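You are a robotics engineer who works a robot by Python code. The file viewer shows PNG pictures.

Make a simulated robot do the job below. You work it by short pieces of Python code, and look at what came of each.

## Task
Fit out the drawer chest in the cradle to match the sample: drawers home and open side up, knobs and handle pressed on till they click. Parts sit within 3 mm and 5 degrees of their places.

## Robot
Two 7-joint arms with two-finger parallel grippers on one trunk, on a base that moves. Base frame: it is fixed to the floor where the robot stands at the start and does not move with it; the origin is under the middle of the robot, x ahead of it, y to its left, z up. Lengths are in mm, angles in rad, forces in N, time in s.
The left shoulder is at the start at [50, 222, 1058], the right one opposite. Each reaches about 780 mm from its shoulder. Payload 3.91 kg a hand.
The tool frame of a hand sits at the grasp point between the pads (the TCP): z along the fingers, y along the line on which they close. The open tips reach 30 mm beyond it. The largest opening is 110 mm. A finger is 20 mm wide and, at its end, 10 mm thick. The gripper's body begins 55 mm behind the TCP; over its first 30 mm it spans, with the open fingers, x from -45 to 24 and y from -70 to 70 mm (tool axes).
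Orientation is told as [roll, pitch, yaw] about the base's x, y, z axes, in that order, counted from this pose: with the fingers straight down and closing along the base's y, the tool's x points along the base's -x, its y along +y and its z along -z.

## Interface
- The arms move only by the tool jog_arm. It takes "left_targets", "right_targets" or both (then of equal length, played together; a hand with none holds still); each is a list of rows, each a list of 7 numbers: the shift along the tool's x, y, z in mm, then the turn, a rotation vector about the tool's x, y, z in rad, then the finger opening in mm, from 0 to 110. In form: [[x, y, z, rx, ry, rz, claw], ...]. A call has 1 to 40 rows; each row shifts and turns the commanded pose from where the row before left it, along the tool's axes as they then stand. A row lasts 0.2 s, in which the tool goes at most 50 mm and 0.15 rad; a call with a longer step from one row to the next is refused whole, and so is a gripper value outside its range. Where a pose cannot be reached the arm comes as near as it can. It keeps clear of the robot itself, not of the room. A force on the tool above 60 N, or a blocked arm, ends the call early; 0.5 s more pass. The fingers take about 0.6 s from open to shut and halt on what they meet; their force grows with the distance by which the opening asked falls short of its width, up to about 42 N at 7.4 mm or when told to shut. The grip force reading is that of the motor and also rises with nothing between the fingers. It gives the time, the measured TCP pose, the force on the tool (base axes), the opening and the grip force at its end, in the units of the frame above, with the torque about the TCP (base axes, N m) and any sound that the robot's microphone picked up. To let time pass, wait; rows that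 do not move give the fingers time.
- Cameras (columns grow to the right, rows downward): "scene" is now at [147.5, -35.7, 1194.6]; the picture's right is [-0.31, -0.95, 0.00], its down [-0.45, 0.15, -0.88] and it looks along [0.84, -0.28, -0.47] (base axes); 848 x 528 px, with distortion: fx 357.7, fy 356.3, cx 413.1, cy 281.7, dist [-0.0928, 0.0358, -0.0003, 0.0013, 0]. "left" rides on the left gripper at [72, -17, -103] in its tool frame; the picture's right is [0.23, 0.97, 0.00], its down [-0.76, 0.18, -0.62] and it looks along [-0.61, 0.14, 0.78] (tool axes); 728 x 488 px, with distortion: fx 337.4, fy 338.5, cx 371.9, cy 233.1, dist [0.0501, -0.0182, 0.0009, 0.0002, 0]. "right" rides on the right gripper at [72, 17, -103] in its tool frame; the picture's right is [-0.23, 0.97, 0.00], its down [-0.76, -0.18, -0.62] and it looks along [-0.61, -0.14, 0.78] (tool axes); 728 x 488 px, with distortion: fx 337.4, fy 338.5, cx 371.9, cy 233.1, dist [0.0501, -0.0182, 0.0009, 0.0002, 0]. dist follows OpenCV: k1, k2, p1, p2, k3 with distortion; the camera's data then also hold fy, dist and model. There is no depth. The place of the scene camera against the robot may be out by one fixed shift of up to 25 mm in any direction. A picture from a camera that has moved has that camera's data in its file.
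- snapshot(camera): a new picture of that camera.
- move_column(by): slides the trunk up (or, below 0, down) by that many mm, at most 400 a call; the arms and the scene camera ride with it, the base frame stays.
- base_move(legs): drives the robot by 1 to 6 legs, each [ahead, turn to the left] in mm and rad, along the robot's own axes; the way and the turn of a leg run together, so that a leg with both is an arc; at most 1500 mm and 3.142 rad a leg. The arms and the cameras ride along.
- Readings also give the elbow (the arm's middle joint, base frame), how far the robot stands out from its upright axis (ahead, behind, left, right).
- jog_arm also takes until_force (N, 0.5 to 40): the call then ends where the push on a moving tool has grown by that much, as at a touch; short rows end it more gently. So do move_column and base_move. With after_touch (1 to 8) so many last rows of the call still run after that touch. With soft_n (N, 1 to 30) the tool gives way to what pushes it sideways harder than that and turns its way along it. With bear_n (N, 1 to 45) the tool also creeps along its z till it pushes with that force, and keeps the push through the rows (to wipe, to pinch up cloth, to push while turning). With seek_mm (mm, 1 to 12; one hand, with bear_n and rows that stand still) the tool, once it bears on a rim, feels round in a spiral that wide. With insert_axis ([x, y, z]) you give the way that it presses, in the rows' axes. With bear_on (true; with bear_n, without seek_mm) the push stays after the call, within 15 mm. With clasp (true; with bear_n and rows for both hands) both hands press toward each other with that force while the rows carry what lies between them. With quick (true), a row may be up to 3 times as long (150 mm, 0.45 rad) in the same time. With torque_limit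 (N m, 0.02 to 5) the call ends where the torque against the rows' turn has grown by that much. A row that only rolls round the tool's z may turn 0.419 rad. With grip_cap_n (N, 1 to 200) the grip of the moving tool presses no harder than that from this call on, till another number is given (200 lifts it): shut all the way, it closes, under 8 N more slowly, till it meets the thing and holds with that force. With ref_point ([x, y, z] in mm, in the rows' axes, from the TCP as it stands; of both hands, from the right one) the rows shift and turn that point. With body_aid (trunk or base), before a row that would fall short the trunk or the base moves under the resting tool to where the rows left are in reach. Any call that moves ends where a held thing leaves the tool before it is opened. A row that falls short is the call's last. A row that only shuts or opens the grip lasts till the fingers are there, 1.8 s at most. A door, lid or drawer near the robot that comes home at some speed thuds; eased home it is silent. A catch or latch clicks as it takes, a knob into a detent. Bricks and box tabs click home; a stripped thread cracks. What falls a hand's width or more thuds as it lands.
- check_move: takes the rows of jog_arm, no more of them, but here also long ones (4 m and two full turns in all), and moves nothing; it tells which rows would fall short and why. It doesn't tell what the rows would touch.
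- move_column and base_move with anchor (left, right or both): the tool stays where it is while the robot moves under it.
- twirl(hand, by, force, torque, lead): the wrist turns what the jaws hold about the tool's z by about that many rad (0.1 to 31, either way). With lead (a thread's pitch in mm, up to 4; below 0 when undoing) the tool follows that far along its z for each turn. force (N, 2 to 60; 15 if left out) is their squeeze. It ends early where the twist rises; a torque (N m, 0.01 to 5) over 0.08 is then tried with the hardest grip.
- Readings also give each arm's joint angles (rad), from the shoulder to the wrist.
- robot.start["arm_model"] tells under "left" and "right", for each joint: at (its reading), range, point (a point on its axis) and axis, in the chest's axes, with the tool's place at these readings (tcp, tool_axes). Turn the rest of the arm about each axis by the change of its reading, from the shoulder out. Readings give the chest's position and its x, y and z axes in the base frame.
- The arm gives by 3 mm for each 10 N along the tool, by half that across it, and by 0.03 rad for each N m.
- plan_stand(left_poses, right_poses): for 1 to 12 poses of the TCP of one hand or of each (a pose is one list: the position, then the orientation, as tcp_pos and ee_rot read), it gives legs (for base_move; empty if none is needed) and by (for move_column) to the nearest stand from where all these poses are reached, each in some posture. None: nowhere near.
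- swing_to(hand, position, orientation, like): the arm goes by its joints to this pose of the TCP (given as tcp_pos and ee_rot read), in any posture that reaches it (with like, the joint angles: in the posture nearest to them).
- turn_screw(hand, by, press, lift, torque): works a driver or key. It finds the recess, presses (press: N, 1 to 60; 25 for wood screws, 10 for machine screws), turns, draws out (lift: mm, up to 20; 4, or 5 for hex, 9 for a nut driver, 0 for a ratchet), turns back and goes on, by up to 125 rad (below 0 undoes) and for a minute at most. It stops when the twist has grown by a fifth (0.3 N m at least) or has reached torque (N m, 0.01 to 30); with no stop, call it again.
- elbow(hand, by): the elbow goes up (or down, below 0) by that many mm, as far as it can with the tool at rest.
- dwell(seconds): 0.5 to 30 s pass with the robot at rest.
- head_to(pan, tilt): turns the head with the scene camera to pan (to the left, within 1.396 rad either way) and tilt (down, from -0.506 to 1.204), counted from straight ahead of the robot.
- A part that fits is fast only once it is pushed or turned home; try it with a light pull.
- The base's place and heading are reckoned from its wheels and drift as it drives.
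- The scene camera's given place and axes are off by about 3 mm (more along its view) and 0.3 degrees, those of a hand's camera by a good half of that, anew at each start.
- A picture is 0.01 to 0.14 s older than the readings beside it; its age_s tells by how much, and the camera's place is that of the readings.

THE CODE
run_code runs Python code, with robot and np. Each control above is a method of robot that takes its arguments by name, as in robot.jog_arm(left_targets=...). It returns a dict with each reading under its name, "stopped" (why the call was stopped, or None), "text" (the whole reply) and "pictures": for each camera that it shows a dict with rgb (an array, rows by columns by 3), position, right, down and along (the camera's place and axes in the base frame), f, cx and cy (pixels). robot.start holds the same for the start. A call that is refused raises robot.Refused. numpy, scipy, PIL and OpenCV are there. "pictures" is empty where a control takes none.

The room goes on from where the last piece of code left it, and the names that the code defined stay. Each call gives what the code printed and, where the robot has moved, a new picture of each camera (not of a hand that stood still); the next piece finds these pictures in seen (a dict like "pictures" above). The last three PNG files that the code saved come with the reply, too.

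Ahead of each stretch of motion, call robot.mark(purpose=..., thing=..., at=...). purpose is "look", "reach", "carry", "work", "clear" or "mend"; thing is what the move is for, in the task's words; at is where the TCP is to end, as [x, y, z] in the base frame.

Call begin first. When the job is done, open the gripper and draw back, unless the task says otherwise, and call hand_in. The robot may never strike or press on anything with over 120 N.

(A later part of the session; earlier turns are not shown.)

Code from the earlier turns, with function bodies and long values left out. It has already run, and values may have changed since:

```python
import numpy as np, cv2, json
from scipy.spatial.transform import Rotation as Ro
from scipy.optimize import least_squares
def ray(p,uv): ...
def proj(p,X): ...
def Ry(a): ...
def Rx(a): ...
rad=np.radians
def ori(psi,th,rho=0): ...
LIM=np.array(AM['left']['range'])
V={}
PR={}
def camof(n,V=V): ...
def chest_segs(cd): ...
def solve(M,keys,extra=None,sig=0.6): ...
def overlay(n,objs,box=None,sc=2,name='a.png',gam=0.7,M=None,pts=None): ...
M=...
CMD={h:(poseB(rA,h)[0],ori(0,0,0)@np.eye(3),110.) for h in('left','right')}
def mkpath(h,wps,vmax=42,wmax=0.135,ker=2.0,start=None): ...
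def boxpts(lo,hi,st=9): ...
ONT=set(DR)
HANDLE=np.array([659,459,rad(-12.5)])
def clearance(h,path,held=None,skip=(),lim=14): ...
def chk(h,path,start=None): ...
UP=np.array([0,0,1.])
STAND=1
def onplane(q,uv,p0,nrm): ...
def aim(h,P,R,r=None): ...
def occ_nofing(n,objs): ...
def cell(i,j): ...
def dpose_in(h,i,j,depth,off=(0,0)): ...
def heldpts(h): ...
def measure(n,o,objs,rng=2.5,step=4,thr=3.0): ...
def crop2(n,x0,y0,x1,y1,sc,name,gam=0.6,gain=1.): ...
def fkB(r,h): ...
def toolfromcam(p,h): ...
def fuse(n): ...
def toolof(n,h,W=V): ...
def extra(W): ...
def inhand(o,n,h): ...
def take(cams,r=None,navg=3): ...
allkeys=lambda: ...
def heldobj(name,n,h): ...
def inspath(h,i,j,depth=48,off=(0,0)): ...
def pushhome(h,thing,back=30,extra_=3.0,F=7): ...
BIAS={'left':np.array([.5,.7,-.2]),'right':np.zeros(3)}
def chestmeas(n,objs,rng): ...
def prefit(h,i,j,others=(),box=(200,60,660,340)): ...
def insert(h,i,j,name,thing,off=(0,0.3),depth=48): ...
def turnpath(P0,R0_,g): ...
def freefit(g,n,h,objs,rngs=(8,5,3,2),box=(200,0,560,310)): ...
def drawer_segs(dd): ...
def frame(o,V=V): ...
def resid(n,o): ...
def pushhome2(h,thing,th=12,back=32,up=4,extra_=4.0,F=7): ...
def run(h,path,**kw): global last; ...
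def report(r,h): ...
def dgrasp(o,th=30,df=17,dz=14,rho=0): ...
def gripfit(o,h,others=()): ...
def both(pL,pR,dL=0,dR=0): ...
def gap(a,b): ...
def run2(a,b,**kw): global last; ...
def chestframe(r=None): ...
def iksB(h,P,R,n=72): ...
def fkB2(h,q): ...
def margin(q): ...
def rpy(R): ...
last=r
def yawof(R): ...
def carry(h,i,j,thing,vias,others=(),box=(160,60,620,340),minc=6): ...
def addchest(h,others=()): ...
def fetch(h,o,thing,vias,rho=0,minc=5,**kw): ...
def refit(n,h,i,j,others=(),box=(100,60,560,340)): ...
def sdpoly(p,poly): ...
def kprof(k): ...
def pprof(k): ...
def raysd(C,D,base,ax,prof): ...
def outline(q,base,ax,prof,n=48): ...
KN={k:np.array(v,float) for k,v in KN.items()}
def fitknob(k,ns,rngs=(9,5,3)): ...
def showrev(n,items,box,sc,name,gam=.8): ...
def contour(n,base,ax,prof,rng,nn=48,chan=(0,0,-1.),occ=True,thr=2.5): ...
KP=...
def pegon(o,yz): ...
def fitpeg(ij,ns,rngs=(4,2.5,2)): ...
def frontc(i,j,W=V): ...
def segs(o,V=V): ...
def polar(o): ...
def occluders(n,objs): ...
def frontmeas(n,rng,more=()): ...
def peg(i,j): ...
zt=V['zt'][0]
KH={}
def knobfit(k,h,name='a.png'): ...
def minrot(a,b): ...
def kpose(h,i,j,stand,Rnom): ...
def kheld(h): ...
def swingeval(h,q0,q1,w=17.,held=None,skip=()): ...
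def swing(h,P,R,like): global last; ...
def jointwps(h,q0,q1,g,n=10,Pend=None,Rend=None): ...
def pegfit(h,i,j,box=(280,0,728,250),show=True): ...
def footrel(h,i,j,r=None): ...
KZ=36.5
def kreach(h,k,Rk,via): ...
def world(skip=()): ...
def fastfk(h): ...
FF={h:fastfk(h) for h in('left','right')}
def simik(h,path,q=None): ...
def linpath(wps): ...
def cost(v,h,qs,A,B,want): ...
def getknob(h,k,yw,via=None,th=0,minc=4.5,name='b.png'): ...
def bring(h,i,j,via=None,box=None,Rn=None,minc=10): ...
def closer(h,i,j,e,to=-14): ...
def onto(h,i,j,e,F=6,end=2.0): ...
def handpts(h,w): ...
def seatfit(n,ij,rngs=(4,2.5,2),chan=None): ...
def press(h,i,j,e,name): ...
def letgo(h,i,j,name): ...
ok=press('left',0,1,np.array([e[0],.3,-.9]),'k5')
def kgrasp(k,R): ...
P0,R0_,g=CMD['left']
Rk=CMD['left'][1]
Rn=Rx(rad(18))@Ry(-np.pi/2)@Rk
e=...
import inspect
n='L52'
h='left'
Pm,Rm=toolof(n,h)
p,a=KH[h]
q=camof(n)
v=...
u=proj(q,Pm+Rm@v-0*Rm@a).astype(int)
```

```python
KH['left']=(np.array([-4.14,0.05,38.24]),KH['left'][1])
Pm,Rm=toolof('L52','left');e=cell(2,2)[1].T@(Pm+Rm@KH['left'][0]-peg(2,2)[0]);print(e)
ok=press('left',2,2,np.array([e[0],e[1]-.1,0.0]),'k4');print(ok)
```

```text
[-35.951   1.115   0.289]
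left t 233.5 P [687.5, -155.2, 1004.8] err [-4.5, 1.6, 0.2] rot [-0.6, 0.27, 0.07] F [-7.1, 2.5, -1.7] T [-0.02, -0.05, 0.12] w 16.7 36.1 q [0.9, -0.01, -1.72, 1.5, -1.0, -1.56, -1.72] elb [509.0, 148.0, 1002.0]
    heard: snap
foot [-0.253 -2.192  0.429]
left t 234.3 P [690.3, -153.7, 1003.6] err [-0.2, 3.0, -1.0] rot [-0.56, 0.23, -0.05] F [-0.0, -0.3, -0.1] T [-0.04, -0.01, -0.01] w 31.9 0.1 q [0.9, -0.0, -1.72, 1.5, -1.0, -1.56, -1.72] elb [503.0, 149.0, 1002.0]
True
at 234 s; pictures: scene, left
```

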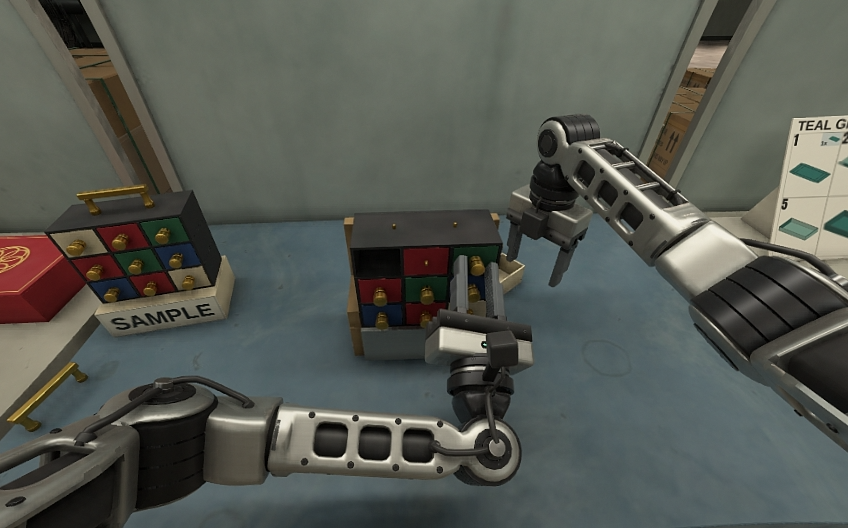

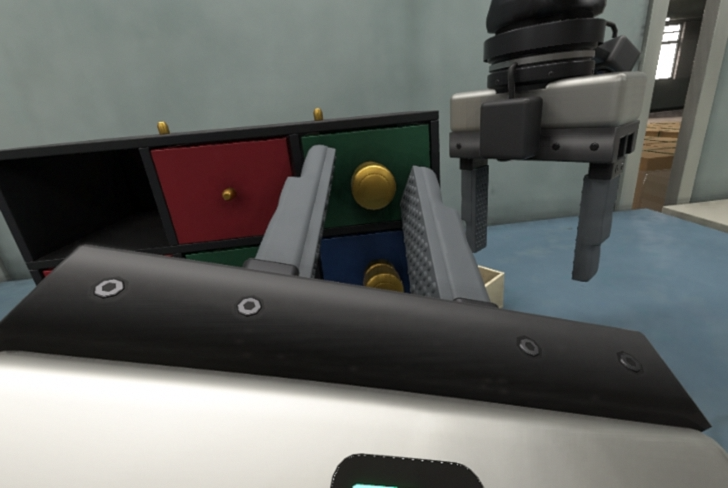

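```python
ns=take(['scene','left','right']);print(ns)
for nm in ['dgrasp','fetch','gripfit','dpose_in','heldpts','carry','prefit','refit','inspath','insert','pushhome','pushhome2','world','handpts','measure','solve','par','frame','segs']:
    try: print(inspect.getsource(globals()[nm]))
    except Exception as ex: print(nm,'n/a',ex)
overlay(ns[2],['creamB'],None,1.6,'a.png')
print(V['creamB'],KN,ONT,HANDLE)
```

```text
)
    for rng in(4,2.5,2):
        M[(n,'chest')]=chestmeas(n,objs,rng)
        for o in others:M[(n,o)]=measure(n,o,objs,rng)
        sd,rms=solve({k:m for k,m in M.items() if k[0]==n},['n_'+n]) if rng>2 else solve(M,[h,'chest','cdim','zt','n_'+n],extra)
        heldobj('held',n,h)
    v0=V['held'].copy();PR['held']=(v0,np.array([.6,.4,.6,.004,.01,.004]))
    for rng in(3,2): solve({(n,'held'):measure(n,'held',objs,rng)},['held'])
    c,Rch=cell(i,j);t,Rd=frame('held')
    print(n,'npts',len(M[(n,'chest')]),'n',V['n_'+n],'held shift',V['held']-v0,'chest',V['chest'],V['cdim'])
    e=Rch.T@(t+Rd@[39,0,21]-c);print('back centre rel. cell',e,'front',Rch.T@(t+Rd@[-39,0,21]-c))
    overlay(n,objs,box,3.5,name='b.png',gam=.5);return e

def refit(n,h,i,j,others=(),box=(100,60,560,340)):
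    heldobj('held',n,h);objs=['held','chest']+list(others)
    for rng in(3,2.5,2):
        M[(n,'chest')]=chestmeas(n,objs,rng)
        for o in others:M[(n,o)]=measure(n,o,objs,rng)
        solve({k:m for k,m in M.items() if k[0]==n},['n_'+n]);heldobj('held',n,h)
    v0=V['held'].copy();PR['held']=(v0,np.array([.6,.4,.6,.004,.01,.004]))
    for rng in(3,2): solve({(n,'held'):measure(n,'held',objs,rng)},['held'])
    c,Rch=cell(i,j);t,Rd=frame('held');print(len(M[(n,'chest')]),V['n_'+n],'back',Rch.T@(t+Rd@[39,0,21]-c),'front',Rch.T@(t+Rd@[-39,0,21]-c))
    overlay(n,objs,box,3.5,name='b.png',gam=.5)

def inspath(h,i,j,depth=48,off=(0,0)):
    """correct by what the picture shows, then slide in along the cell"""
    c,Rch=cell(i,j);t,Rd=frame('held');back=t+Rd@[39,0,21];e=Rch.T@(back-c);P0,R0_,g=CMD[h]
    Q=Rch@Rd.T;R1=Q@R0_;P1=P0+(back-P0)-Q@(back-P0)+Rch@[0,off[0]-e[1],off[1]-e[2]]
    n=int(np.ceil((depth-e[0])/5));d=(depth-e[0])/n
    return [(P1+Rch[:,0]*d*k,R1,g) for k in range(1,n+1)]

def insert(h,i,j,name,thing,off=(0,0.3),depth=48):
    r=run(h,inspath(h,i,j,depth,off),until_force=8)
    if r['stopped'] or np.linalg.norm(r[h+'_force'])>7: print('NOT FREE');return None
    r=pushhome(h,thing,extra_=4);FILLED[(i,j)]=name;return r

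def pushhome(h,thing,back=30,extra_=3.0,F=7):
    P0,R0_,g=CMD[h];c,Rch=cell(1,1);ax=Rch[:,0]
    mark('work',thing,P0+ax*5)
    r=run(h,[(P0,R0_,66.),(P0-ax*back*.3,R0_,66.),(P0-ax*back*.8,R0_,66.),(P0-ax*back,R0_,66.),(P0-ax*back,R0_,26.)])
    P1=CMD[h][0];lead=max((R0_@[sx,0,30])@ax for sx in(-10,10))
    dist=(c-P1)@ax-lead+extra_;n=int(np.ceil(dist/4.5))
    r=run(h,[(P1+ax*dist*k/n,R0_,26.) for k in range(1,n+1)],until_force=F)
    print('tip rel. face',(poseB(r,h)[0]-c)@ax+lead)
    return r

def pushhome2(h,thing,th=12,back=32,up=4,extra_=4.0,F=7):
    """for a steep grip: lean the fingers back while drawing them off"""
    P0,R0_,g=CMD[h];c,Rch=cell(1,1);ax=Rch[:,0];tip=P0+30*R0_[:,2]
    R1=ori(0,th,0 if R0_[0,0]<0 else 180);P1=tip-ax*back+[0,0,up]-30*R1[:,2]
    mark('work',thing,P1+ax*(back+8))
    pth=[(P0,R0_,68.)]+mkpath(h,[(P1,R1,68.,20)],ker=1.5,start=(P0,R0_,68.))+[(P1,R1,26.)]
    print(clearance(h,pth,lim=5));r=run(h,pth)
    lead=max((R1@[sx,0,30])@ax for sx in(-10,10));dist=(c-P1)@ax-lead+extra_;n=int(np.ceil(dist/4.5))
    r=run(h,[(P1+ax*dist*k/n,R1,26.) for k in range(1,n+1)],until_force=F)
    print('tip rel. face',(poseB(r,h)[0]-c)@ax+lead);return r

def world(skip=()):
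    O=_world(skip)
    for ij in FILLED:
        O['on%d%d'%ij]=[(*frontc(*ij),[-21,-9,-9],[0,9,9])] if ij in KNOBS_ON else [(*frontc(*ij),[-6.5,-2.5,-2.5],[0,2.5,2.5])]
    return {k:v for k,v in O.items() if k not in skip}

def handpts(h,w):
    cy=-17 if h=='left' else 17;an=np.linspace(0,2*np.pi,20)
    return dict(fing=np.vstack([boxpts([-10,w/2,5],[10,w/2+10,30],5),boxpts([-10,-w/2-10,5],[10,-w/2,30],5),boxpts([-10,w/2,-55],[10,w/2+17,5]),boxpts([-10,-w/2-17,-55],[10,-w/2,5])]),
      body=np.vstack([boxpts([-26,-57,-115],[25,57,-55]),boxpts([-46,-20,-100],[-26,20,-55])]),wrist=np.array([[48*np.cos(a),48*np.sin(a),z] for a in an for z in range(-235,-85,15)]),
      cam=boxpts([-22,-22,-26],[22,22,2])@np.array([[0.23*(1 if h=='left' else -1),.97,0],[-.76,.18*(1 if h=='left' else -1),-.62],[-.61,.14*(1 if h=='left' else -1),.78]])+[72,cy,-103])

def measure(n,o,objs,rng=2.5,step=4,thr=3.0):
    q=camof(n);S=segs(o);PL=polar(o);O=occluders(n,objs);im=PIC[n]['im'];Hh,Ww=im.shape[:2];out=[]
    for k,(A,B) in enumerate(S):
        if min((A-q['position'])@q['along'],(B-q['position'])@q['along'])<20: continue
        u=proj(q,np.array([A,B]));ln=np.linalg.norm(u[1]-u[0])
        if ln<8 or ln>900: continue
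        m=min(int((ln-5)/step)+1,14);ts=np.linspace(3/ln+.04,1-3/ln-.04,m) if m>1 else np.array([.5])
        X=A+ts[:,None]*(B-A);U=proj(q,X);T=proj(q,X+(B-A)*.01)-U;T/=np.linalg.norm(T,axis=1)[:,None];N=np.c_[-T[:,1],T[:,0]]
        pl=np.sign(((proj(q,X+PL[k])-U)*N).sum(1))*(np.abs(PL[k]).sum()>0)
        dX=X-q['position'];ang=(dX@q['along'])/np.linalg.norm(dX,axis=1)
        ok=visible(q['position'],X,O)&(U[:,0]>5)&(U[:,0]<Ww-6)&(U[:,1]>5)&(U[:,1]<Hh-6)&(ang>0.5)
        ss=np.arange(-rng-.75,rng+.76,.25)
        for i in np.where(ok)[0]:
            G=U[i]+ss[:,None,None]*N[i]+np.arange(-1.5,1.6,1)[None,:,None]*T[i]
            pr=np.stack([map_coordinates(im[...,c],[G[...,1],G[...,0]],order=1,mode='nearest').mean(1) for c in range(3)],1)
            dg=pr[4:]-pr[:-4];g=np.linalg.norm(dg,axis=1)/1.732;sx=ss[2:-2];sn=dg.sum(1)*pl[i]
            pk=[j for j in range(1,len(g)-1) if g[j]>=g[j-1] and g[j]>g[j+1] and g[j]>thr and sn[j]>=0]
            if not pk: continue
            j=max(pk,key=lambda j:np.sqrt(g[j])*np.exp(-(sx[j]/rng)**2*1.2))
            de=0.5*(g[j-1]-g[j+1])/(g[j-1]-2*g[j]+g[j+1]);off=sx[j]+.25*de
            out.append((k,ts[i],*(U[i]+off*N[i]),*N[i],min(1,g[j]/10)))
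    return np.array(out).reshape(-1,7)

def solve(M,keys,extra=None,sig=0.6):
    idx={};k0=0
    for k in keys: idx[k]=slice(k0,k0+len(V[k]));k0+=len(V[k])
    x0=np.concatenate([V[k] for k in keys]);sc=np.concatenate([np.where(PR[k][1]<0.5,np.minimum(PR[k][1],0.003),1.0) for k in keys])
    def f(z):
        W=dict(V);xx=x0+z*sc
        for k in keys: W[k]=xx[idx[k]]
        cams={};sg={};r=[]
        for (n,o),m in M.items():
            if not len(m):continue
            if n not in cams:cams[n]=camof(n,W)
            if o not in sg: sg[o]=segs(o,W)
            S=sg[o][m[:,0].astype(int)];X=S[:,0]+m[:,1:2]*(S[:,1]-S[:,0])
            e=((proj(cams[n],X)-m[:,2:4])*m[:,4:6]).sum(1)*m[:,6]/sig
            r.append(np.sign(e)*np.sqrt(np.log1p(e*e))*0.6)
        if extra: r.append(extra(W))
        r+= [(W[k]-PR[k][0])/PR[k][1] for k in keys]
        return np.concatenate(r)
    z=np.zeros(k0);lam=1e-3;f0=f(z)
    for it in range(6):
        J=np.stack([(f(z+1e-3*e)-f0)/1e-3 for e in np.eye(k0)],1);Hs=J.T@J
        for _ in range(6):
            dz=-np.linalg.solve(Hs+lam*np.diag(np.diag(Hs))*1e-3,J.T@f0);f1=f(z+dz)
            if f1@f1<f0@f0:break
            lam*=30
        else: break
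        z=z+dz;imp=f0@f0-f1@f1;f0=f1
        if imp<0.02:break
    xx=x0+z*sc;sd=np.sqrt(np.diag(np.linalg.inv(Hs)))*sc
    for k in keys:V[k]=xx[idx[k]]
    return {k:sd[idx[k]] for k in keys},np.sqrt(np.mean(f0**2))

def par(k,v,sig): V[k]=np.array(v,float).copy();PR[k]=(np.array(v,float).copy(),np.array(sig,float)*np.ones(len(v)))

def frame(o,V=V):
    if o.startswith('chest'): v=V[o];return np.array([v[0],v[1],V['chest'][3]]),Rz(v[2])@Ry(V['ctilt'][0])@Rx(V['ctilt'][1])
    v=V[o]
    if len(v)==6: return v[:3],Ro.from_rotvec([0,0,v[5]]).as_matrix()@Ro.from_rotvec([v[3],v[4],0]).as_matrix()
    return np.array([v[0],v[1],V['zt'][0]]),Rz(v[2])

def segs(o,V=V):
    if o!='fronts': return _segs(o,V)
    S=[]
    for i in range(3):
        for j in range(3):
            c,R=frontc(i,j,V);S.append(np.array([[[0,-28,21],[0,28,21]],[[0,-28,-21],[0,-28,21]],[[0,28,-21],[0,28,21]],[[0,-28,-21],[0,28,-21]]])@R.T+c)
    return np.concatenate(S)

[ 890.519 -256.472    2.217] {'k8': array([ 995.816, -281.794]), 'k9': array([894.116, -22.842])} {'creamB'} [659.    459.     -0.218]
at 234 s; pictures: a.png
```

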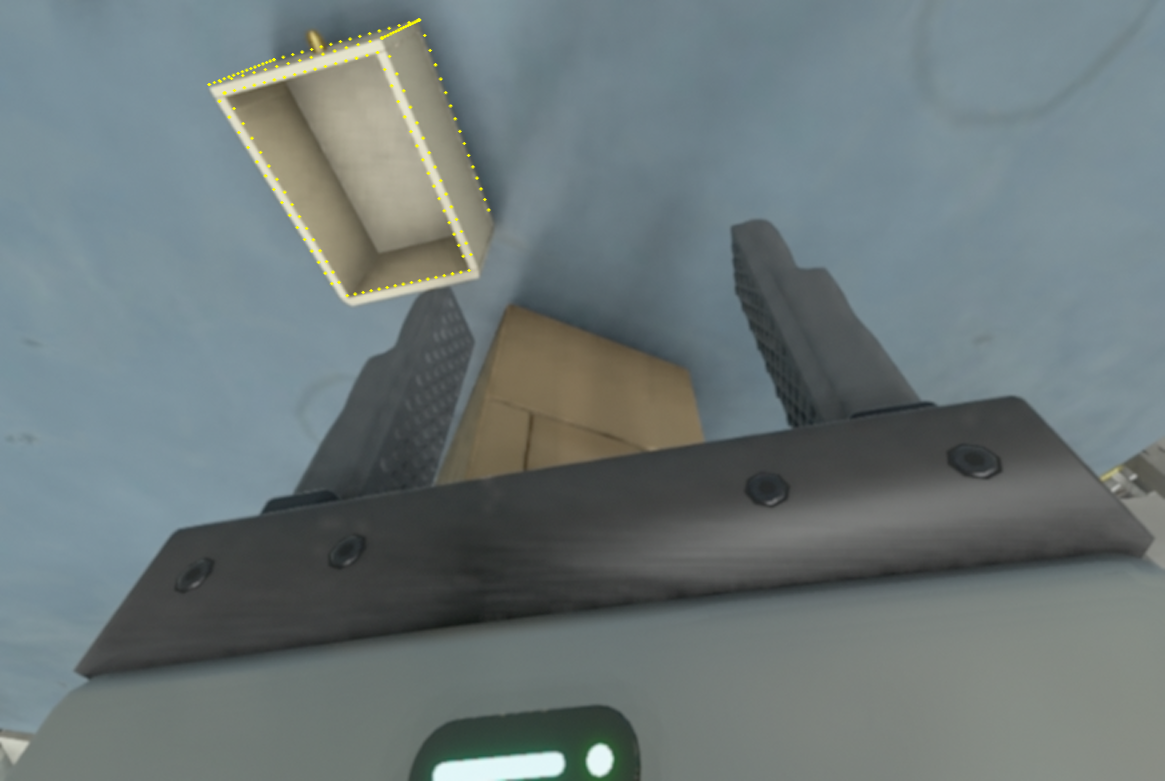

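```python
print(ns)
n=ns[2];print(V['creamB'],PR['creamB'])
for rng in (4,3,2):
    M[(n,'creamB')]=measure(n,'creamB',['creamB'],rng)
    sd,rms=solve({k:m for k,m in M.items() if k[1]=='creamB'},['creamB','n_'+n])
print(V['creamB'],sd,[k for k in M if k[1]=='creamB'],V['n_'+n])
overlay(n,['creamB'],(100,0,340,220),4,'a.png')
```

```text
['S53', 'L53', 'R53']
[ 890.519 -256.472    2.217] (array([ 893.5  , -257.5  ,    2.187]), array([20. , 20. ,  0.3]))
[ 890.255 -256.419    2.231] {'creamB': array([0.17 , 0.133, 0.003]), 'n_R53': array([0.216, 0.201, 0.247, 0.001, 0.001, 0.001])} [('R2', 'creamB'), ('S2', 'creamB'), ('S13', 'creamB'), ('R40', 'creamB'), ('R41', 'creamB'), ('R29', 'creamB'), ('R22', 'creamB'), ('L7', 'creamB'), ('R53', 'creamB')] [ 0.009 -0.193 -0.176 -0.     0.    -0.   ]
at 234 s; pictures: a.png
```

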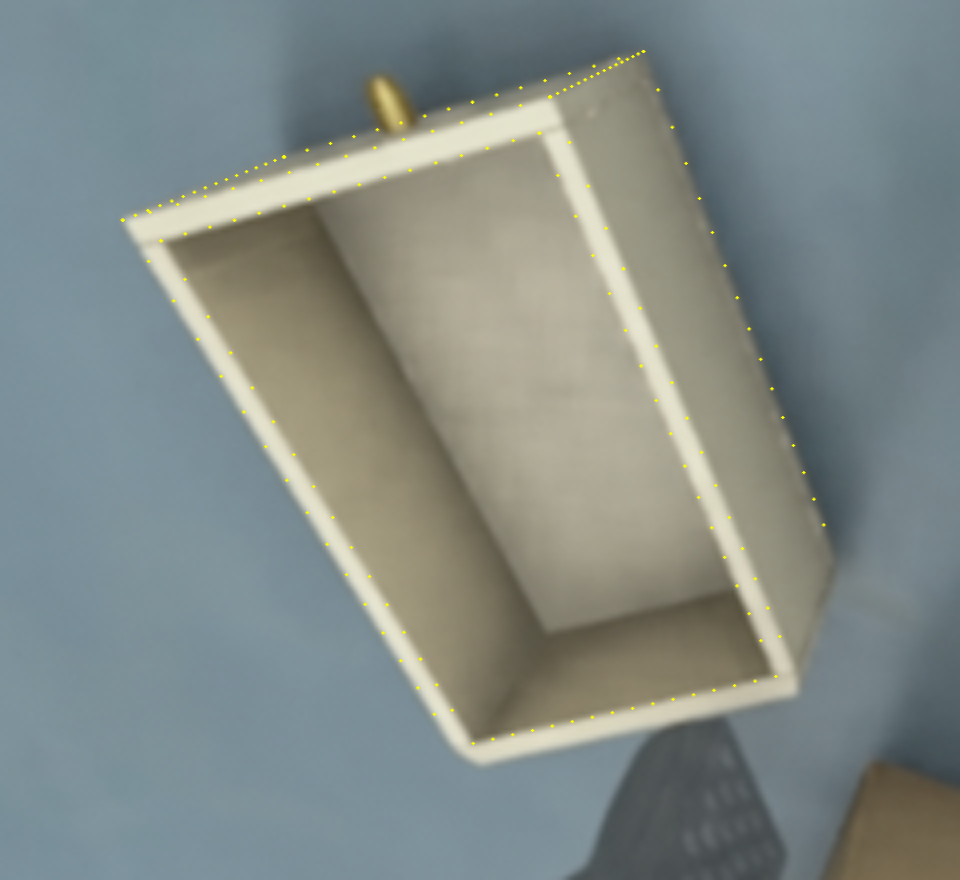

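```python
print(chestframe(), LIM, STAND, {k:V[k] for k in V if k.startswith('st')})
print({k:v for k,v in last.items() if k not in('pictures','text')})
```

```text
(array([ 226.681,  -50.473, 1188.1  ]), array([[ 1.   ,  0.001,  0.   ],
       [-0.001,  1.   , -0.   ],
       [-0.   ,  0.   ,  1.   ]])) [[-1.152  2.967]
 [-0.401  2.566]
 [-2.566  2.566]
 [ 0.035  2.513]
 [-2.862  2.862]
 [-2.007  2.007]
 [-3.002  3.002]] 1 {'st0': array([1.778, 3.159, 0.003]), 'st1': array([0., 0., 0.])}
{'stopped': None, 't': 234.3, 'left_tcp_pos': [615.4, -348.4, 1003.6], 'left_ee_rot': [-2.387, 1.118, 0.396], 'left_force': [-0.1, -0.3, -0.1], 'left_ft_torque': [-0.04, 0.0, -0.01], 'left_grip_width': 31.9, 'left_grasp_force': 0.1, 'left_joint angles': [0.901, -0.003, -1.721, 1.504, -1.0, -1.555, -1.721], 'left_elbow': [525.2, -3.9, 1002.0], 'right_tcp_pos': [697.2, -507.9, 943.7], 'right_ee_rot': [-0.004, -0.001, 1.923], 'right_force': [-0.4, 0.7, 0.3], 'right_ft_torque': [-0.02, 0.01, 0.04], 'right_grip_width': 75.4, 'right_grasp_force': 0.1, 'right_joint angles': [1.148, 0.342, -0.763, 0.925, 0.846, -1.789, -1.887], 'right_elbow': [412.5, -502.0, 1083.8], "left joints allow a turn about the tool's z of": [1.92, -4.887], 'trunk travel left (down, up)': [-430.0, 52.0], 'robot x, y, heading': [203.7, -115.5, -0.296], 'stands out': [648.0, 293.0, 293.0, 381.0], 'chest position': [202.1, -114.4, 1188.1], 'chest axes': [[0.9563, -0.2925, -0.0001], [0.2925, 0.9563, 0.0001], [0.0, -0.0001, 1.0]], 'head pan, tilt': [-0.051, 0.721]}
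at 234 s; pictures: none, as the robot has not moved
```

```python
_cf=chestframe
DU=[0.]
def chestframe(r=None):
    o,Ax=_cf(r);return o+[DU[0],0,0],Ax
def fam(h,P,R,tag=''):
    S=iksB(h,np.array(P,float),R)
    if not S: print(tag,'none');return
    for sgn in(-1,1):
        T=[s for s in S if np.sign(s[0][5])==sgn]
        if T:
            b=max(T,key=lambda s:margin(s[0]));print(tag,sgn,len(T),'best',np.round(b[0],2),'m',round(margin(b[0]),2),'elb',np.round(b[1]),'wr',np.round(b[2]))
for du in(75,):
    DU[0]=du
    P,R=dgrasp('creamB',th=0,df=16,dz=14.5);fam('right',P,R,'creamB')
    fam('right',[690,-33,1035],ori(0,0,0),'ins')
    for th in(30,35,40):
        for yw in(0,-15,15):
            R=ori(yw,th,180);fam('right',kgrasp('k8',R),R,'k8 %d %d'%(th,yw))
    for th in(20,30,40):
        for yw in(-88,-70,-50):
            R=ori(yw,th,180);fam('left',kgrasp('k9',R),R,'k9 %d %d'%(th,yw))
DU[0]=0
```

```text
creamB -1 59 best [ 1.45  0.3  -1.94  0.64  1.83 -1.24 -1.91] m 0.61 elb [ 638. -342. 1145.] wr [ 904. -275. 1056.]
creamB 1 52 best [ 1.45  0.3  -1.94  0.64 -1.31  1.24  1.23] m 0.61 elb [ 638. -342. 1145.] wr [ 904. -275. 1056.]
ins -1 21 best [ 1.89  0.19 -1.81  1.7   1.87 -1.37  1.44] m 0.6 elb [ 633. -311. 1278.] wr [ 690.  -33. 1225.]
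ins 1 22 best [ 1.89  0.19 -1.81  1.7  -1.27  1.37 -1.7 ] m 0.6 elb [ 633. -311. 1278.] wr [ 690.  -33. 1225.]
k8 30 0 -1 51 best [ 1.43  0.33 -2.03  0.72  1.59 -0.66 -2.61] m 0.39 elb [ 634. -354. 1138.] wr [ 889. -282. 1022.]
k8 30 0 1 50 best [ 1.37  0.36 -1.85  0.72 -1.71  0.72  0.52] m 0.68 elb [ 630. -359. 1125.] wr [ 889. -282. 1022.]
k8 30 -15 -1 36 best [ 1.36  0.28 -1.85  0.67  1.29 -0.82 -2.26] m 0.64 elb [ 635. -338. 1123.] wr [ 893. -254. 1022.]
k8 30 -15 1 51 best [ 1.36  0.28 -1.85  0.67 -1.85  0.82  0.88] m 0.64 elb [ 635. -338. 1123.] wr [ 893. -254. 1022.]
k8 30 15 -1 39 best [ 0.97 -0.05  0.37  0.66 -0.09 -1.12  2.65] m 0.35 elb [ 608. -264. 1035.] wr [ 893. -310. 1022.]
k8 30 15 1 51 best [ 1.38  0.37 -1.92  0.66 -1.35  0.65  0.02] m 0.63 elb [ 629. -363. 1129.] wr [ 893. -310. 1022.]
k8 35 0 -1 51 best [ 1.39  0.41 -1.95  0.85  1.32 -0.61 -2.42] m 0.58 elb [ 627. -373. 1132.] wr [ 873. -282. 1012.]
k8 35 0 1 48 best [ 1.28  0.43 -1.66  0.85 -2.01  0.71  0.66] m 0.81 elb [ 618. -379. 1107.] wr [ 873. -282. 1012.]
k8 35 -15 -1 37 best [ 1.25  0.35 -1.59  0.8   0.91 -0.87 -2.15] m 0.75 elb [ 623. -357. 1099.] wr [ 877. -250. 1012.]
k8 35 -15 1 39 best [ 1.33  0.35 -1.77  0.8  -2.1   0.81  1.05] m 0.75 elb [ 629. -355. 1114.] wr [ 877. -250. 1012.]
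k8 35 15 -1 37 best [ 0.88 -0.04  0.29  0.79  0.03 -1.09  2.64] m 0.36 elb [ 592. -267. 1012.] wr [ 877. -314. 1012.]
k8 35 15 1 49 best [ 1.31  0.46 -1.74  0.79 -1.63  0.6   0.14] m 0.76 elb [ 617. -387. 1114.] wr [ 877. -314. 1012.]
k8 40 0 -1 41 best [ 1.3   0.47 -1.76  0.94  1.   -0.62 -2.28] m 0.72 elb [ 615. -391. 1111.] wr [ 858. -282. 1001.]
k8 40 0 1 36 best [ 1.3   0.47 -1.76  0.94 -2.14  0.62  0.86] m 0.72 elb [ 615. -391. 1111.] wr [ 858. -282. 1001.]
k8 40 -15 -1 37 best [ 1.23  0.39 -1.59  0.9   0.75 -0.84 -2.  ] m 0.79 elb [ 618. -368. 1093.] wr [ 863. -246. 1001.]
k8 40 -15 1 33 best [ 1.35  0.37 -1.87  0.9  -2.23  0.76  1.25] m 0.63 elb [ 627. -364. 1119.] wr [ 863. -246. 1001.]
k8 40 15 -1 48 best [ 0.8  -0.01  0.22  0.88  0.15 -1.03  2.64] m 0.36 elb [ 578. -274.  994.] wr [ 863. -317. 1001.]
k8 40 15 1 47 best [ 1.25  0.52 -1.64  0.88 -1.82  0.53  0.24] m 0.85 elb [ 606. -402. 1102.] wr [ 863. -317. 1001.]
k9 20 -88 -1 41 best [ 1.29  0.07 -1.54  0.57  1.73 -1.17  2.02] m 0.47 elb [ 639.  172. 1107.] wr [ 892.   50. 1038.]
k9 20 -88 1 34 best [ 1.29  0.07 -1.54  0.57 -1.41  1.17 -1.12] m 0.47 elb [ 639.  172. 1107.] wr [ 892.   50. 1038.]
k9 20 -70 -1 36 best [ 1.45  0.14 -1.98  0.82  2.01 -0.89  2.46] m 0.54 elb [ 646.  195. 1144.] wr [ 869.   46. 1038.]
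k9 20 -70 1 30 best [ 1.28  0.17 -1.55  0.82 -1.55  1.07 -0.63] m 0.58 elb [ 636.  204. 1104.] wr [ 869.   46. 1038.]
k9 20 -50 -1 26 best [ 0.82 -0.08 -0.42  0.98  0.41 -1.46  2.68] m 0.32 elb [ 581.  140. 1000.] wr [ 847.   33. 1038.]
k9 20 -50 1 28 best [ 1.27  0.22 -1.56  0.98 -1.75  1.02 -0.11] m 0.62 elb [ 634.  217. 1102.] wr [ 847.   33. 1038.]
k9 30 -88 -1 43 best [ 1.26  0.15 -1.53  0.62  1.91 -1.1   1.9 ] m 0.55 elb [ 635.  196. 1098.] wr [ 890.   84. 1022.]
k9 30 -88 1 38 best [ 1.26  0.15 -1.53  0.62 -1.24  1.1  -1.24] m 0.55 elb [ 635.  196. 1098.] wr [ 890.   84. 1022.]
k9 30 -70 -1 36 best [ 1.4   0.26 -1.9   0.94  2.04 -0.75  2.38] m 0.62 elb [ 639.  231. 1132.] wr [ 858.   78. 1023.]
k9 30 -70 1 31 best [ 1.24  0.29 -1.54  0.94 -1.46  0.9  -0.7 ] m 0.69 elb [ 627.  237. 1094.] wr [ 858.   78. 1023.]
k9 30 -50 -1 21 best [ 0.71 -0.01 -0.4   1.14  0.5  -1.34  2.65] m 0.35 elb [559. 160. 974.] wr [ 825.   59. 1023.]
k9 30 -50 1 29 best [ 1.23  0.34 -1.56  1.14 -1.8   0.82 -0.06] m 0.74 elb [ 622.  252. 1092.] wr [ 825.   59. 1023.]
k9 40 -88 -1 54 best [ 1.1   0.16 -1.08  0.59  1.67 -1.18  1.77] m 0.56 elb [ 621.  201. 1062.] wr [ 889.  115. 1001.]
k9 40 -88 1 53 best [ 1.1   0.16 -1.08  0.59 -1.47  1.18 -1.37] m 0.56 elb [ 621.  201. 1062.] wr [ 889.  115. 1001.]
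k9 40 -70 -1 33 best [ 1.28  0.36 -1.71  1.    2.03 -0.68  2.25] m 0.76 elb [ 624.  259. 1103.] wr [ 847.  106. 1001.]
k9 40 -70 1 33 best [ 1.19  0.37 -1.53  1.   -1.3   0.76 -0.85] m 0.77 elb [ 617.  260. 1083.] wr [ 847.  106. 1001.]
k9 40 -50 -1 22 best [ 0.61  0.04 -0.38  1.25  0.6  -1.19  2.59] m 0.41 elb [537. 176. 954.] wr [ 806.   83. 1001.]
k9 40 -50 1 31 best [ 1.17  0.43 -1.56  1.25 -1.85  0.62 -0.04] m 0.83 elb [ 609.  278. 1080.] wr [ 806.   83. 1001.]
at 234 s; pictures: none, as the robot has not moved
```

```python
DU[0]=75
KHs=dict(KH)
def simKH(h,k,R):
    P=kgrasp(k,R);KH[h]=(R.T@(np.r_[KN[k],zt]-P),R.T@UP)
for h,k,th,yw in(('left','k9',35,-80),('right','k8',35,0)):
    simKH(h,k,ori(yw,th,180));print(KH[h])
    for ij in((0,2),(1,2)):
        for ph in((45,70,90,120) if h=='left' else(-45,-70,-90,-120,180)):
            Rn=Rx(rad(ph))@ori(0,90+th,180)
            if h=='left' and Rn[1,2]>0 or h=='right' and Rn[1,2]<-1e-6: Rn=Rx(-rad(ph))@ori(0,90+th,180)
            for so in(50,0):
                P,R=kpose(h,*ij,so,Rn)
                S=[s for s in iksB(h,P,R) if s[0][5]<0]
                if S:
                    b=max(S,key=lambda s:margin(s[0]));print(h,ij,ph,so,np.round(R[:,2],2),len(S),np.round(b[0],2),round(margin(b[0]),2),np.round(b[1]),np.round(b[2]))
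                else: print(h,ij,ph,so,'none')
KH.update(KHs);DU[0]=0
```

```text
(array([-9.177, -0.   , 37.106]), array([ 0.574,  0.   , -0.819]))
left (0, 2) 45 50 [ 0.82 -0.41  0.41] 31 [-0.3   0.34 -0.72  2.14 -2.32 -0.43 -1.74] 0.37 [283. 260. 912.] [486.  55. 926.]
left (0, 2) 45 0 [ 0.82 -0.41  0.41] 33 [-0.17  0.28 -0.66  2.04 -2.32 -0.35 -1.67] 0.47 [318. 242. 900.] [536.  55. 926.]
left (0, 2) 70 50 [ 0.82 -0.54  0.2 ] 30 [-0.61 -0.17 -0.28  2.32  1.34 -0.49  0.31] 0.19 [201. 115. 937.] [486.  84. 971.]
left (0, 2) 70 0 [ 0.82 -0.54  0.2 ] 32 [-0.37 -0.08 -0.3   2.21  1.18 -0.39  0.59] 0.3 [261. 142. 905.] [536.  84. 971.]
left (0, 2) 90 50 [ 0.82 -0.58  0.  ] 28 [-0.61 -0.3  -0.26  2.45  0.81 -0.74  0.45] 0.06 [206.  79. 945.] [ 486.   91. 1013.]
left (0, 2) 90 0 [ 0.82 -0.58  0.  ] 29 [-0.36 -0.19 -0.25  2.33  0.69 -0.7   0.72] 0.18 [268. 111. 908.] [ 536.   91. 1013.]
left (0, 2) 120 50 none
left (0, 2) 120 0 [ 0.82 -0.5  -0.29] 30 [-0.26 -0.32 -0.34  2.45  0.16 -1.1   0.6 ] 0.07 [297.  72. 912.] [ 536.   75. 1074.]
left (1, 2) 45 50 [ 0.82 -0.41  0.41] 29 [-0.23  0.18 -0.85  2.03 -2.27 -0.45 -1.92] 0.48 [296. 211. 898.] [485.  -6. 926.]
left (1, 2) 45 0 [ 0.82 -0.41  0.41] 31 [-0.02  0.22 -0.88  1.93 -2.01 -0.49 -2.03] 0.58 [359. 221. 894.] [535.  -6. 926.]
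left (1, 2) 70 50 [ 0.82 -0.54  0.2 ] 31 [-0.52 -0.11 -0.54  2.22  1.11 -0.23  0.45] 0.29 [220. 129. 924.] [485.  23. 971.]
left (1, 2) 70 0 [ 0.82 -0.54  0.2 ] 31 [-0.25  0.01 -0.58  2.12  0.32 -0.15  1.42] 0.39 [294. 164. 896.] [535.  22. 971.]
left (1, 2) 90 50 [ 0.82 -0.58  0.  ] 32 [-0.55 -0.22 -0.53  2.35  0.44 -0.52  0.73] 0.16 [215.  97. 934.] [ 485.   30. 1013.]
left (1, 2) 90 0 [ 0.82 -0.58  0.  ] 31 [-0.26 -0.09 -0.53  2.24  0.23 -0.52  1.16] 0.27 [291. 135. 898.] [ 535.   30. 1013.]
left (1, 2) 120 50 [ 0.82 -0.5  -0.29] 37 [-0.47 -0.32 -0.68  2.45 -0.17 -0.93  0.72] 0.06 [239.  67. 933.] [ 485.   14. 1074.]
left (1, 2) 120 0 [ 0.82 -0.5  -0.29] 36 [-0.15 -0.19 -0.62  2.33 -0.13 -1.02  0.98] 0.18 [325. 106. 898.] [ 535.   13. 1074.]
(array([-9.177, -0.   , 37.106]), array([ 0.574,  0.   , -0.819]))
right (0, 2) -45 50 [0.82 0.4  0.41] 30 [ 0.84  0.46 -1.96  2.07 -1.39 -1.5  -2.2 ] 0.44 [ 551. -389.  999.] [ 485. -118.  926.]
right (0, 2) -45 0 [0.82 0.4  0.41] 31 [ 0.96  0.46 -1.95  1.98 -1.28 -1.46 -2.08] 0.54 [ 572. -387. 1024.] [ 535. -118.  926.]
right (0, 2) -70 50 [0.82 0.53 0.2 ] 30 [ 1.24  0.42 -2.27  2.27 -1.01 -1.61 -2.49] 0.25 [ 611. -379. 1086.] [ 485. -147.  971.]
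right (0, 2) -70 0 [0.82 0.53 0.2 ] 31 [ 1.3   0.46 -2.21  2.16 -0.95 -1.47 -2.38] 0.35 [ 612. -391. 1104.] [ 535. -147.  971.]
right (0, 2) -90 50 [0.82 0.57 0.  ] 30 [ 1.57  0.25 -2.44  2.4  -0.63 -1.72 -2.59] 0.12 [ 643. -336. 1172.] [ 485. -154. 1013.]
right (0, 2) -90 0 [0.82 0.57 0.  ] 30 [ 1.53  0.43 -2.3   2.28 -0.65 -1.44 -2.63] 0.23 [ 628. -383. 1163.] [ 535. -154. 1013.]
right (0, 2) -120 50 [ 0.82  0.49 -0.29] 38 [ 2.22 -0.32 -2.54  2.5   0.15 -1.6  -2.28] 0.01 [ 584. -169. 1343.] [ 485. -138. 1074.]
right (0, 2) -120 0 [ 0.82  0.49 -0.29] 34 [ 1.93  0.2  -2.4   2.38 -0.07 -1.41 -2.83] 0.13 [ 632. -318. 1278.] [ 535. -138. 1074.]
right (0, 2) 180 50 [ 0.82 -0.   -0.57] 20 [ 2.08 -0.15 -2.03  2.28  0.99 -1.6   2.53] 0.23 [ 611. -212. 1322.] [ 486.  -31. 1135.]
right (0, 2) 180 0 [ 0.82 -0.   -0.57] 28 [ 2.06 -0.05 -2.09  2.17  0.91 -1.49  2.39] 0.34 [ 618. -239. 1318.] [ 536.  -32. 1135.]
right (1, 2) -45 50 [0.82 0.4  0.41] 30 [ 1.04  0.6  -2.21  2.17 -1.39 -1.65 -2.07] 0.34 [ 565. -427. 1049.] [ 484. -179.  926.]
right (1, 2) -45 0 [0.82 0.4  0.41] 30 [ 1.02  0.65 -2.04  2.07 -1.35 -1.47 -1.97] 0.44 [ 557. -439. 1050.] [ 534. -180.  926.]
right (1, 2) -70 50 [0.82 0.53 0.2 ] 33 [ 1.3   0.64 -2.39  2.35 -1.16 -1.55 -2.4 ] 0.16 [ 585. -441. 1108.] [ 483. -208.  971.]
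right (1, 2) -70 0 [0.82 0.53 0.2 ] 31 [ 1.32  0.7  -2.26  2.24 -1.1  -1.37 -2.3 ] 0.27 [ 577. -454. 1116.] [ 533. -208.  971.]
right (1, 2) -90 50 [0.82 0.57 0.  ] 27 [ 1.54  0.6  -2.51  2.49 -0.88 -1.53 -2.64] 0.03 [ 603. -431. 1163.] [ 483. -215. 1013.]
right (1, 2) -90 0 [0.82 0.57 0.  ] 29 [ 1.58  0.67 -2.42  2.36 -0.82 -1.33 -2.57] 0.15 [ 593. -447. 1175.] [ 533. -216. 1013.]
right (1, 2) -120 50 none
right (1, 2) -120 0 [ 0.82  0.49 -0.29] 29 [ 1.95  0.45 -2.53  2.49 -0.28 -1.33 -2.87] 0.03 [ 611. -391. 1275.] [ 533. -199. 1074.]
right (1, 2) 180 50 [ 0.82 -0.   -0.57] 25 [ 2.56 -0.31 -2.28  2.47  0.99 -1.13  2.92] 0.04 [ 517. -166. 1413.] [ 484.  -93. 1135.]
right (1, 2) 180 0 [ 0.82 -0.   -0.57] 34 [ 2.45 -0.19 -2.39  2.36  0.89 -1.11  2.75] 0.16 [ 549. -205. 1401.] [ 534.  -93. 1135.]
at 234 s; pictures: none, as the robot has not moved
```

```python
def simshow(h,pth,q=None,held=None,skip=(),step=3,lim=14):
    Q=simik(h,pth,q);dq=np.abs(np.diff(Q,axis=0)).max(1) if len(Q)>1 else [0]
    for i in list(range(0,len(Q),step))+[len(Q)-1]:
        _,_,pts=fkB2(h,Q[i]);print('  ',i,np.round(pth[i][0]),np.round(Q[i],2),round(margin(Q[i]),2),'elb',np.round(pts[3]),'wr',np.round(pts[5]))
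    print('  n',len(pth),'min margin',round(min(margin(q) for q in Q),2),'max dq',round(max(dq),2),clearance(h,pth,held,skip,lim));return Q
h='left';P0,R0_,g=CMD[h]
Rk=ori(-80,35,180);Pk=kgrasp('k9',Rk);print(Pk)
Ppre=Pk+[0,45,75]
DU[0]=0
Rm_=Ro.from_matrix([R0_,Rk]).mean([.55,.45]).as_matrix()
pth=mkpath(h,[(P0+[-36,3,-3],R0_,32,25),(np.array([660,20,1000.]),Rm_,34),(np.array([720,95,980.]),Ro.from_matrix([R0_,Rk]).mean([.2,.8]).as_matrix(),34),(Ppre-[75,0,0],Rk,34)])
Q=simshow(h,pth)
```

```text
[891.726  -9.286 856.871]
   0 [ 684. -156. 1004.] [ 0.9  -0.01 -1.73  1.51 -1.01 -1.57 -1.74] 0.39 elb [ 507.  148. 1000.] wr [ 506. -135.  943.]
   3 [ 656. -110. 1001.] [ 0.91  0.22 -1.75  1.87 -0.9  -1.52 -1.85] 0.48 elb [ 508.  218. 1006.] wr [474. -66. 967.]
   6 [ 659.  -20. 1000.] [ 1.09  0.7  -1.76  2.25 -0.52 -1.16 -1.9 ] 0.27 elb [ 489.  348. 1074.] wr [ 490.   64. 1024.]
   9 [678.  43. 994.] [ 1.44  1.   -1.88  2.24  0.04 -0.59 -2.12] 0.28 elb [ 452.  412. 1160.] wr [ 545.  152. 1074.]
   12 [711.  83. 983.] [ 2.17  0.67 -2.68  1.94  0.94  0.08 -2.57] -0.12 elb [ 484.  349. 1308.] wr [ 631.  200. 1110.]
   15 [786.  55. 947.] [ 2.04  0.05 -3.06  1.34  0.88  0.72 -2.07] -0.49 elb [ 551.  184. 1304.] wr [ 753.  166. 1098.]
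   17 [817.  36. 932.] [ 1.88 -0.06 -3.13  1.01  0.81  0.89 -1.88] -0.57 elb [ 566.  155. 1259.] wr [ 798.  143. 1087.]
  n 18 min margin -0.57 max dq 0.38 {('fing', 'chest'): (0.0, 16), ('fing', 'on22'): (1.6, 0)}
at 234 s; pictures: none, as the robot has not moved
```

```python
def jwps(h,q0,q1,n=6,g=34):
    return [(*fkB2(h,q0+(q1-q0)*t)[:2],g) for t in np.linspace(0,1,n+1)[1:]]
def nearq(h,P,R,q0,sgn=None,w=1.5):
    S=[s[0] for s in iksB(h,np.array(P,float),R) if sgn is None or np.sign(s[0][5])==sgn]
    return min(S,key=lambda q:np.linalg.norm(q-q0)+w*max(0,.5-margin(q))*3)
h='left';P0,R0_,g=CMD[h]
Ppre=Pk+[0,70,70]
qa=simik(h,[(P0+[-36,3,-3],R0_,32)]*2)[-1]
qe=nearq(h,Ppre-[75,0,0],Rk,qa,1);print(qa,qe)
for P,R,_ in jwps(h,qa,qe,8): print(np.round(P),np.round(R[:,2],2))
```

```text
[ 0.863 -0.005 -1.762  1.584 -1.04  -1.634 -1.784] [ 1.596  0.441 -2.059  1.013 -0.663  0.87  -1.219]
[ 690. -179.  983.] [ 0.89 -0.37  0.28]
[ 723. -189.  957.] [ 0.81 -0.57  0.15]
[ 754. -181.  928.] [ 0.72 -0.69 -0.03]
[ 781. -154.  904.] [ 0.62 -0.75 -0.23]
[ 804. -112.  888.] [ 0.51 -0.74 -0.43]
[818. -59. 887.] [ 0.39 -0.69 -0.61]
[823.   0. 899.] [ 0.25 -0.63 -0.74]
[817.  61. 927.] [ 0.1  -0.56 -0.82]
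at 234 s; pictures: none, as the robot has not moved
```

```python
from scipy.optimize import minimize
def hpts(h,w,held=None):
    HP=handpts(h,w);rs=np.random.RandomState(0)
    def corners(a):
        from scipy.spatial import ConvexHull
        v=a[ConvexHull(a,qhull_options='QJ').vertices];return v[rs.permutation(len(v))[:24]]
    pts=[boxpts([-10,w/2,-55],[10,w/2+14,30],20),boxpts([-10,-w/2-14,-55],[10,-w/2,30],20),boxpts([-46,-57,-115],[25,57,-55],35),corners(HP['cam']),HP['wrist'][::11]]
    if held is not None: pts.append(corners(held[0]))
    return np.vstack(pts)
def bez(C,t):
    from math import comb
    n=len(C)-1;return sum(comb(n,k)*np.outer((1-t)**(n-k)*t**k,C[k]) for k in range(n+1))
def jplan(h,q0,q1,w=34,held=None,skip=(),cl=22,N=14,init=None,mg=.35,wt=1/300):
    O=[(t,Rb,np.array(lo,float),np.array(hi,float)) for bs in world(skip).values() for t,Rb,lo,hi in bs];pts=hpts(h,w,held);o,Ax=chestframe();ts=np.linspace(0,1,N+1)
    def dist(q):
        P,R,jp,_=FF[h](q);P=Ax@P+o;R=Ax@R;X=pts@R.T+P
        fa=(jp[3]+np.linspace(0,1,4)[:,None]*(jp[5]-jp[3]))@Ax.T+o
        ds=[]
        for t,Rb,lo,hi in O:
            Y=(X-t)@Rb;d=np.maximum(lo-Y,Y-hi);d=np.linalg.norm(np.maximum(d,0),axis=1)+np.minimum(d.max(1),0)
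            Y=(fa-t)@Rb;d2=np.maximum(lo-Y,Y-hi);d2=np.linalg.norm(np.maximum(d2,0),axis=1)-60
            ds.append(min(d.min(),d2.min()))
        return P,np.array(ds)
    d0=dist(q0)[1];d1=dist(q1)[1]
    need=[np.minimum(cl,np.minimum(d0+150*t,d1+150*(1-t))) for t in ts]
    def f(x):
        Q=bez([q0,x[:7],x[7:],q1],ts);r=[np.diff(Q,axis=0).ravel()*np.sqrt(N)];Ps=[]
        for q,nd in zip(Q,need):
            P,d=dist(q);Ps.append(P);r.append(np.maximum(nd-d,0)*.25);r.append(np.maximum(mg-np.minimum(q-LIM[:,0],LIM[:,1]-q),0)*5)
        r.append(np.diff(Ps,axis=0).ravel()*np.sqrt(N)*wt);return np.concatenate(r)
    x0=np.r_[init[0],init[1]] if init is not None else np.r_[q0+(q1-q0)/3,q0+(q1-q0)*2/3]
    so=least_squares(f,x0,diff_step=None,x_scale=1.,max_nfev=25,ftol=1e-3);return [q0,so.x[:7],so.x[7:],q1],so.cost
def jwp(h,C,A,B,g,n=10,v=42):
    """waypoints along the joint curve, with the model's small error blended out between the true end poses A and B"""
    ts=np.linspace(0,1,n+1);F=[fkB2(h,q)[:2] for q in bez(C,ts)]
    dP=[A[0]-F[0][0],B[0]-F[-1][0]];dR=[Ro.from_matrix(A[1]@F[0][1].T).as_rotvec(),Ro.from_matrix(B[1]@F[-1][1].T).as_rotvec()]
    return [(P+dP[0]*(1-t)+dP[1]*t,Ro.from_rotvec(dR[0]*(1-t)+dR[1]*t).as_matrix()@R,g,v) for t,(P,R) in zip(ts[1:],F[1:])]
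import time;t0=time.time()
A=(P0+[-34,3,-3],R0_);Bp=(Ppre-[75,0,0],Rk)
qm=nearq(h,[640,40,1000],Ro.from_matrix([R0_,Rk]).mean([.8,.2]).as_matrix(),qa)
C,c=jplan(h,qa,qe,init=[qm,qm]);print(c,time.time()-t0)
pth=mkpath(h,[(*A,32,25)]+jwp(h,C,A,Bp,34));Q=simshow(h,pth,step=2);print(chk(h,pth)['text'])
```

```text
10.943855472001296 3.4708924293518066
   0 [ 684. -156. 1004.] [ 0.9  -0.01 -1.73  1.51 -1.01 -1.57 -1.74] 0.39 elb [ 507.  148. 1000.] wr [ 506. -135.  943.]
   2 [ 661. -128. 1000.] [ 0.87  0.08 -1.76  1.63 -1.07 -1.63 -1.7 ] 0.38 elb [502. 175. 992.] wr [ 484. -108.  935.]
   4 [668. -48. 997.] [ 0.88  0.33 -1.79  1.79 -1.16 -1.61 -1.48] 0.4 elb [ 497.  250. 1002.] wr [495. -28. 922.]
   6 [677.  23. 996.] [ 0.98  0.62 -1.87  1.95 -1.17 -1.46 -1.44] 0.54 elb [ 483.  330. 1042.] wr [505.  66. 928.]
   8 [687.  53. 986.] [ 1.09  0.79 -1.95  2.02 -1.12 -1.27 -1.53] 0.49 elb [ 471.  370. 1078.] wr [514. 119. 942.]
   10 [697.  65. 968.] [ 1.19  0.87 -2.02  2.02 -1.05 -1.05 -1.65] 0.49 elb [ 464.  388. 1104.] wr [528. 150. 954.]
   12 [711.  71. 943.] [ 1.31  0.9  -2.09  1.98 -0.96 -0.8  -1.74] 0.48 elb [ 466.  395. 1127.] wr [552. 173. 964.]
   14 [729.  75. 915.] [ 1.43  0.88 -2.16  1.88 -0.87 -0.5  -1.8 ] 0.41 elb [ 476.  390. 1149.] wr [590. 189. 976.]
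   16 [754.  80. 894.] [ 1.54  0.8  -2.21  1.71 -0.76 -0.15 -1.77] 0.36 elb [ 496.  373. 1169.] wr [643. 198. 994.]
   18 [781.  80. 891.] [ 1.62  0.67 -2.23  1.49 -0.64  0.2  -1.67] 0.34 elb [ 520.  345. 1187.] wr [ 703.  195. 1021.]
   20 [800.  72. 906.] [ 1.68  0.53 -2.26  1.27 -0.52  0.51 -1.51] 0.3 elb [ 541.  309. 1204.] wr [ 752.  183. 1053.]
   22 [815.  62. 924.] [ 1.69  0.41 -2.28  1.05 -0.42  0.77 -1.36] 0.29 elb [ 556.  275. 1208.] wr [ 792.  170. 1079.]
   23 [817.  61. 927.] [ 1.69  0.39 -2.28  1.01 -0.41  0.82 -1.34] 0.29 elb [ 558.  270. 1208.] wr [ 798.  168. 1083.]
  n 24 min margin 0.29 max dq 0.18 {('fing', 'chest'): (9.3, 0), ('fing', 'on22'): (1.7, 0)}
every row is in reach
at 234 s; pictures: scene
```

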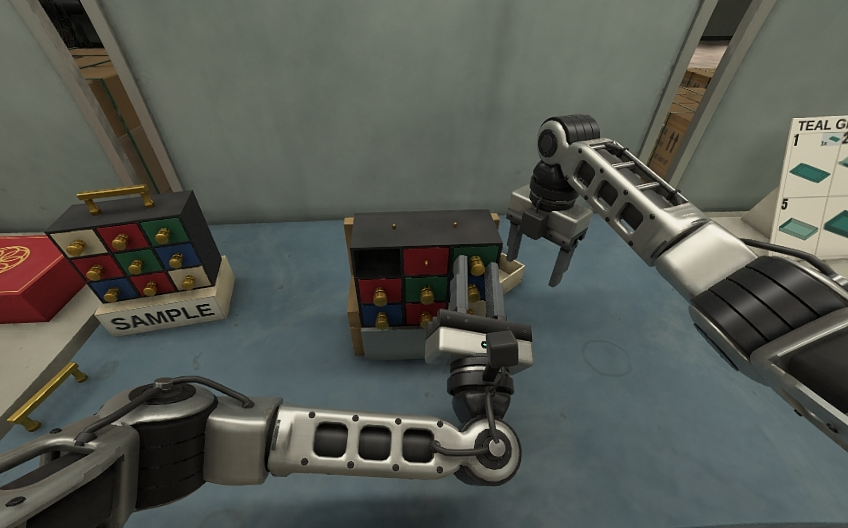

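```python
h='left';P0,R0_,g=CMD[h]
Ppre=Pk+[0,74,48];A=(P0+[-42,3,-4],R0_);Bp=(Ppre-[75,0,0],Rk)
qa=simik(h,[(*A,32)]*2)[-1]
S=[s[0] for s in iksB(h,Bp[0],Rk) if s[0][5]>0];qe=min(S,key=lambda q:abs(q[2]+1.85)+abs(q[0]-1.3));print(qe)
C,c=jplan(h,qa,qe,init=C[1:3],mg=.5);print(c)
pth=mkpath(h,[(*A,32,22)]+jwp(h,C,A,Bp,34));Q=simshow(h,pth,step=2,lim=20);t=chk(h,pth)['text'];print(t)
print([np.round(p[0]) for p in pth[:5]])
```

```text
[ 1.464  0.462 -1.864  0.974 -0.859  0.914 -1.184]
10.98401487260155
   0 [ 685. -156. 1004.] [ 0.9  -0.01 -1.73  1.5  -1.   -1.56 -1.74] 0.39 elb [ 507.  148. 1000.] wr [ 506. -135.  943.]
   2 [ 655. -144. 1001.] [ 0.87  0.03 -1.77  1.61 -1.05 -1.63 -1.75] 0.38 elb [501. 161. 992.] wr [ 477. -121.  938.]
   4 [659. -74. 999.] [ 0.89  0.28 -1.81  1.78 -1.15 -1.59 -1.52] 0.42 elb [ 501.  235. 1001.] wr [486. -43. 926.]
   6 [671.   1. 999.] [ 0.99  0.59 -1.89  1.95 -1.18 -1.44 -1.42] 0.56 elb [ 490.  321. 1041.] wr [502.  54. 930.]
   8 [684.  40. 991.] [ 1.12  0.78 -1.97  2.02 -1.15 -1.23 -1.48] 0.49 elb [ 475.  368. 1082.] wr [516. 117. 945.]
   10 [699.  59. 974.] [ 1.23  0.87 -2.04  2.01 -1.09 -1.01 -1.57] 0.5 elb [ 467.  388. 1111.] wr [535. 153. 957.]
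   12 [718.  70. 950.] [ 1.35  0.9  -2.11  1.95 -1.03 -0.75 -1.65] 0.46 elb [ 467.  395. 1135.] wr [564. 179. 968.]
   14 [743.  79. 923.] [ 1.46  0.88 -2.16  1.82 -0.99 -0.44 -1.65] 0.4 elb [ 478.  389. 1155.] wr [606. 198. 981.]
   16 [771.  85. 902.] [ 1.48  0.81 -2.1   1.64 -1.03 -0.05 -1.53] 0.47 elb [ 492.  376. 1159.] wr [661. 206. 999.]
   18 [795.  84. 894.] [ 1.46  0.72 -1.97  1.41 -0.95  0.34 -1.48] 0.6 elb [ 511.  354. 1154.] wr [ 717.  201. 1022.]
   20 [808.  76. 898.] [ 1.51  0.59 -1.98  1.22 -0.84  0.61 -1.35] 0.59 elb [ 533.  322. 1163.] wr [ 759.  187. 1044.]
   22 [816.  66. 904.] [ 1.52  0.47 -1.98  1.01 -0.75  0.84 -1.24] 0.58 elb [ 550.  289. 1166.] wr [ 793.  174. 1059.]
   23 [817.  65. 905.] [ 1.52  0.45 -1.98  0.97 -0.73  0.88 -1.23] 0.58 elb [ 553.  283. 1165.] wr [ 798.  172. 1061.]
  n 24 min margin 0.38 max dq 0.21 {('fing', 'chest'): (8.5, 0), ('fing', 'on22'): (1.5, 0)}
every row is in reach
[array([ 685., -156., 1004.]), array([ 670., -155., 1003.]), array([ 655., -144., 1001.]), array([ 654., -114.,  999.]), array([659., -74., 999.])]
at 234 s; pictures: scene
```

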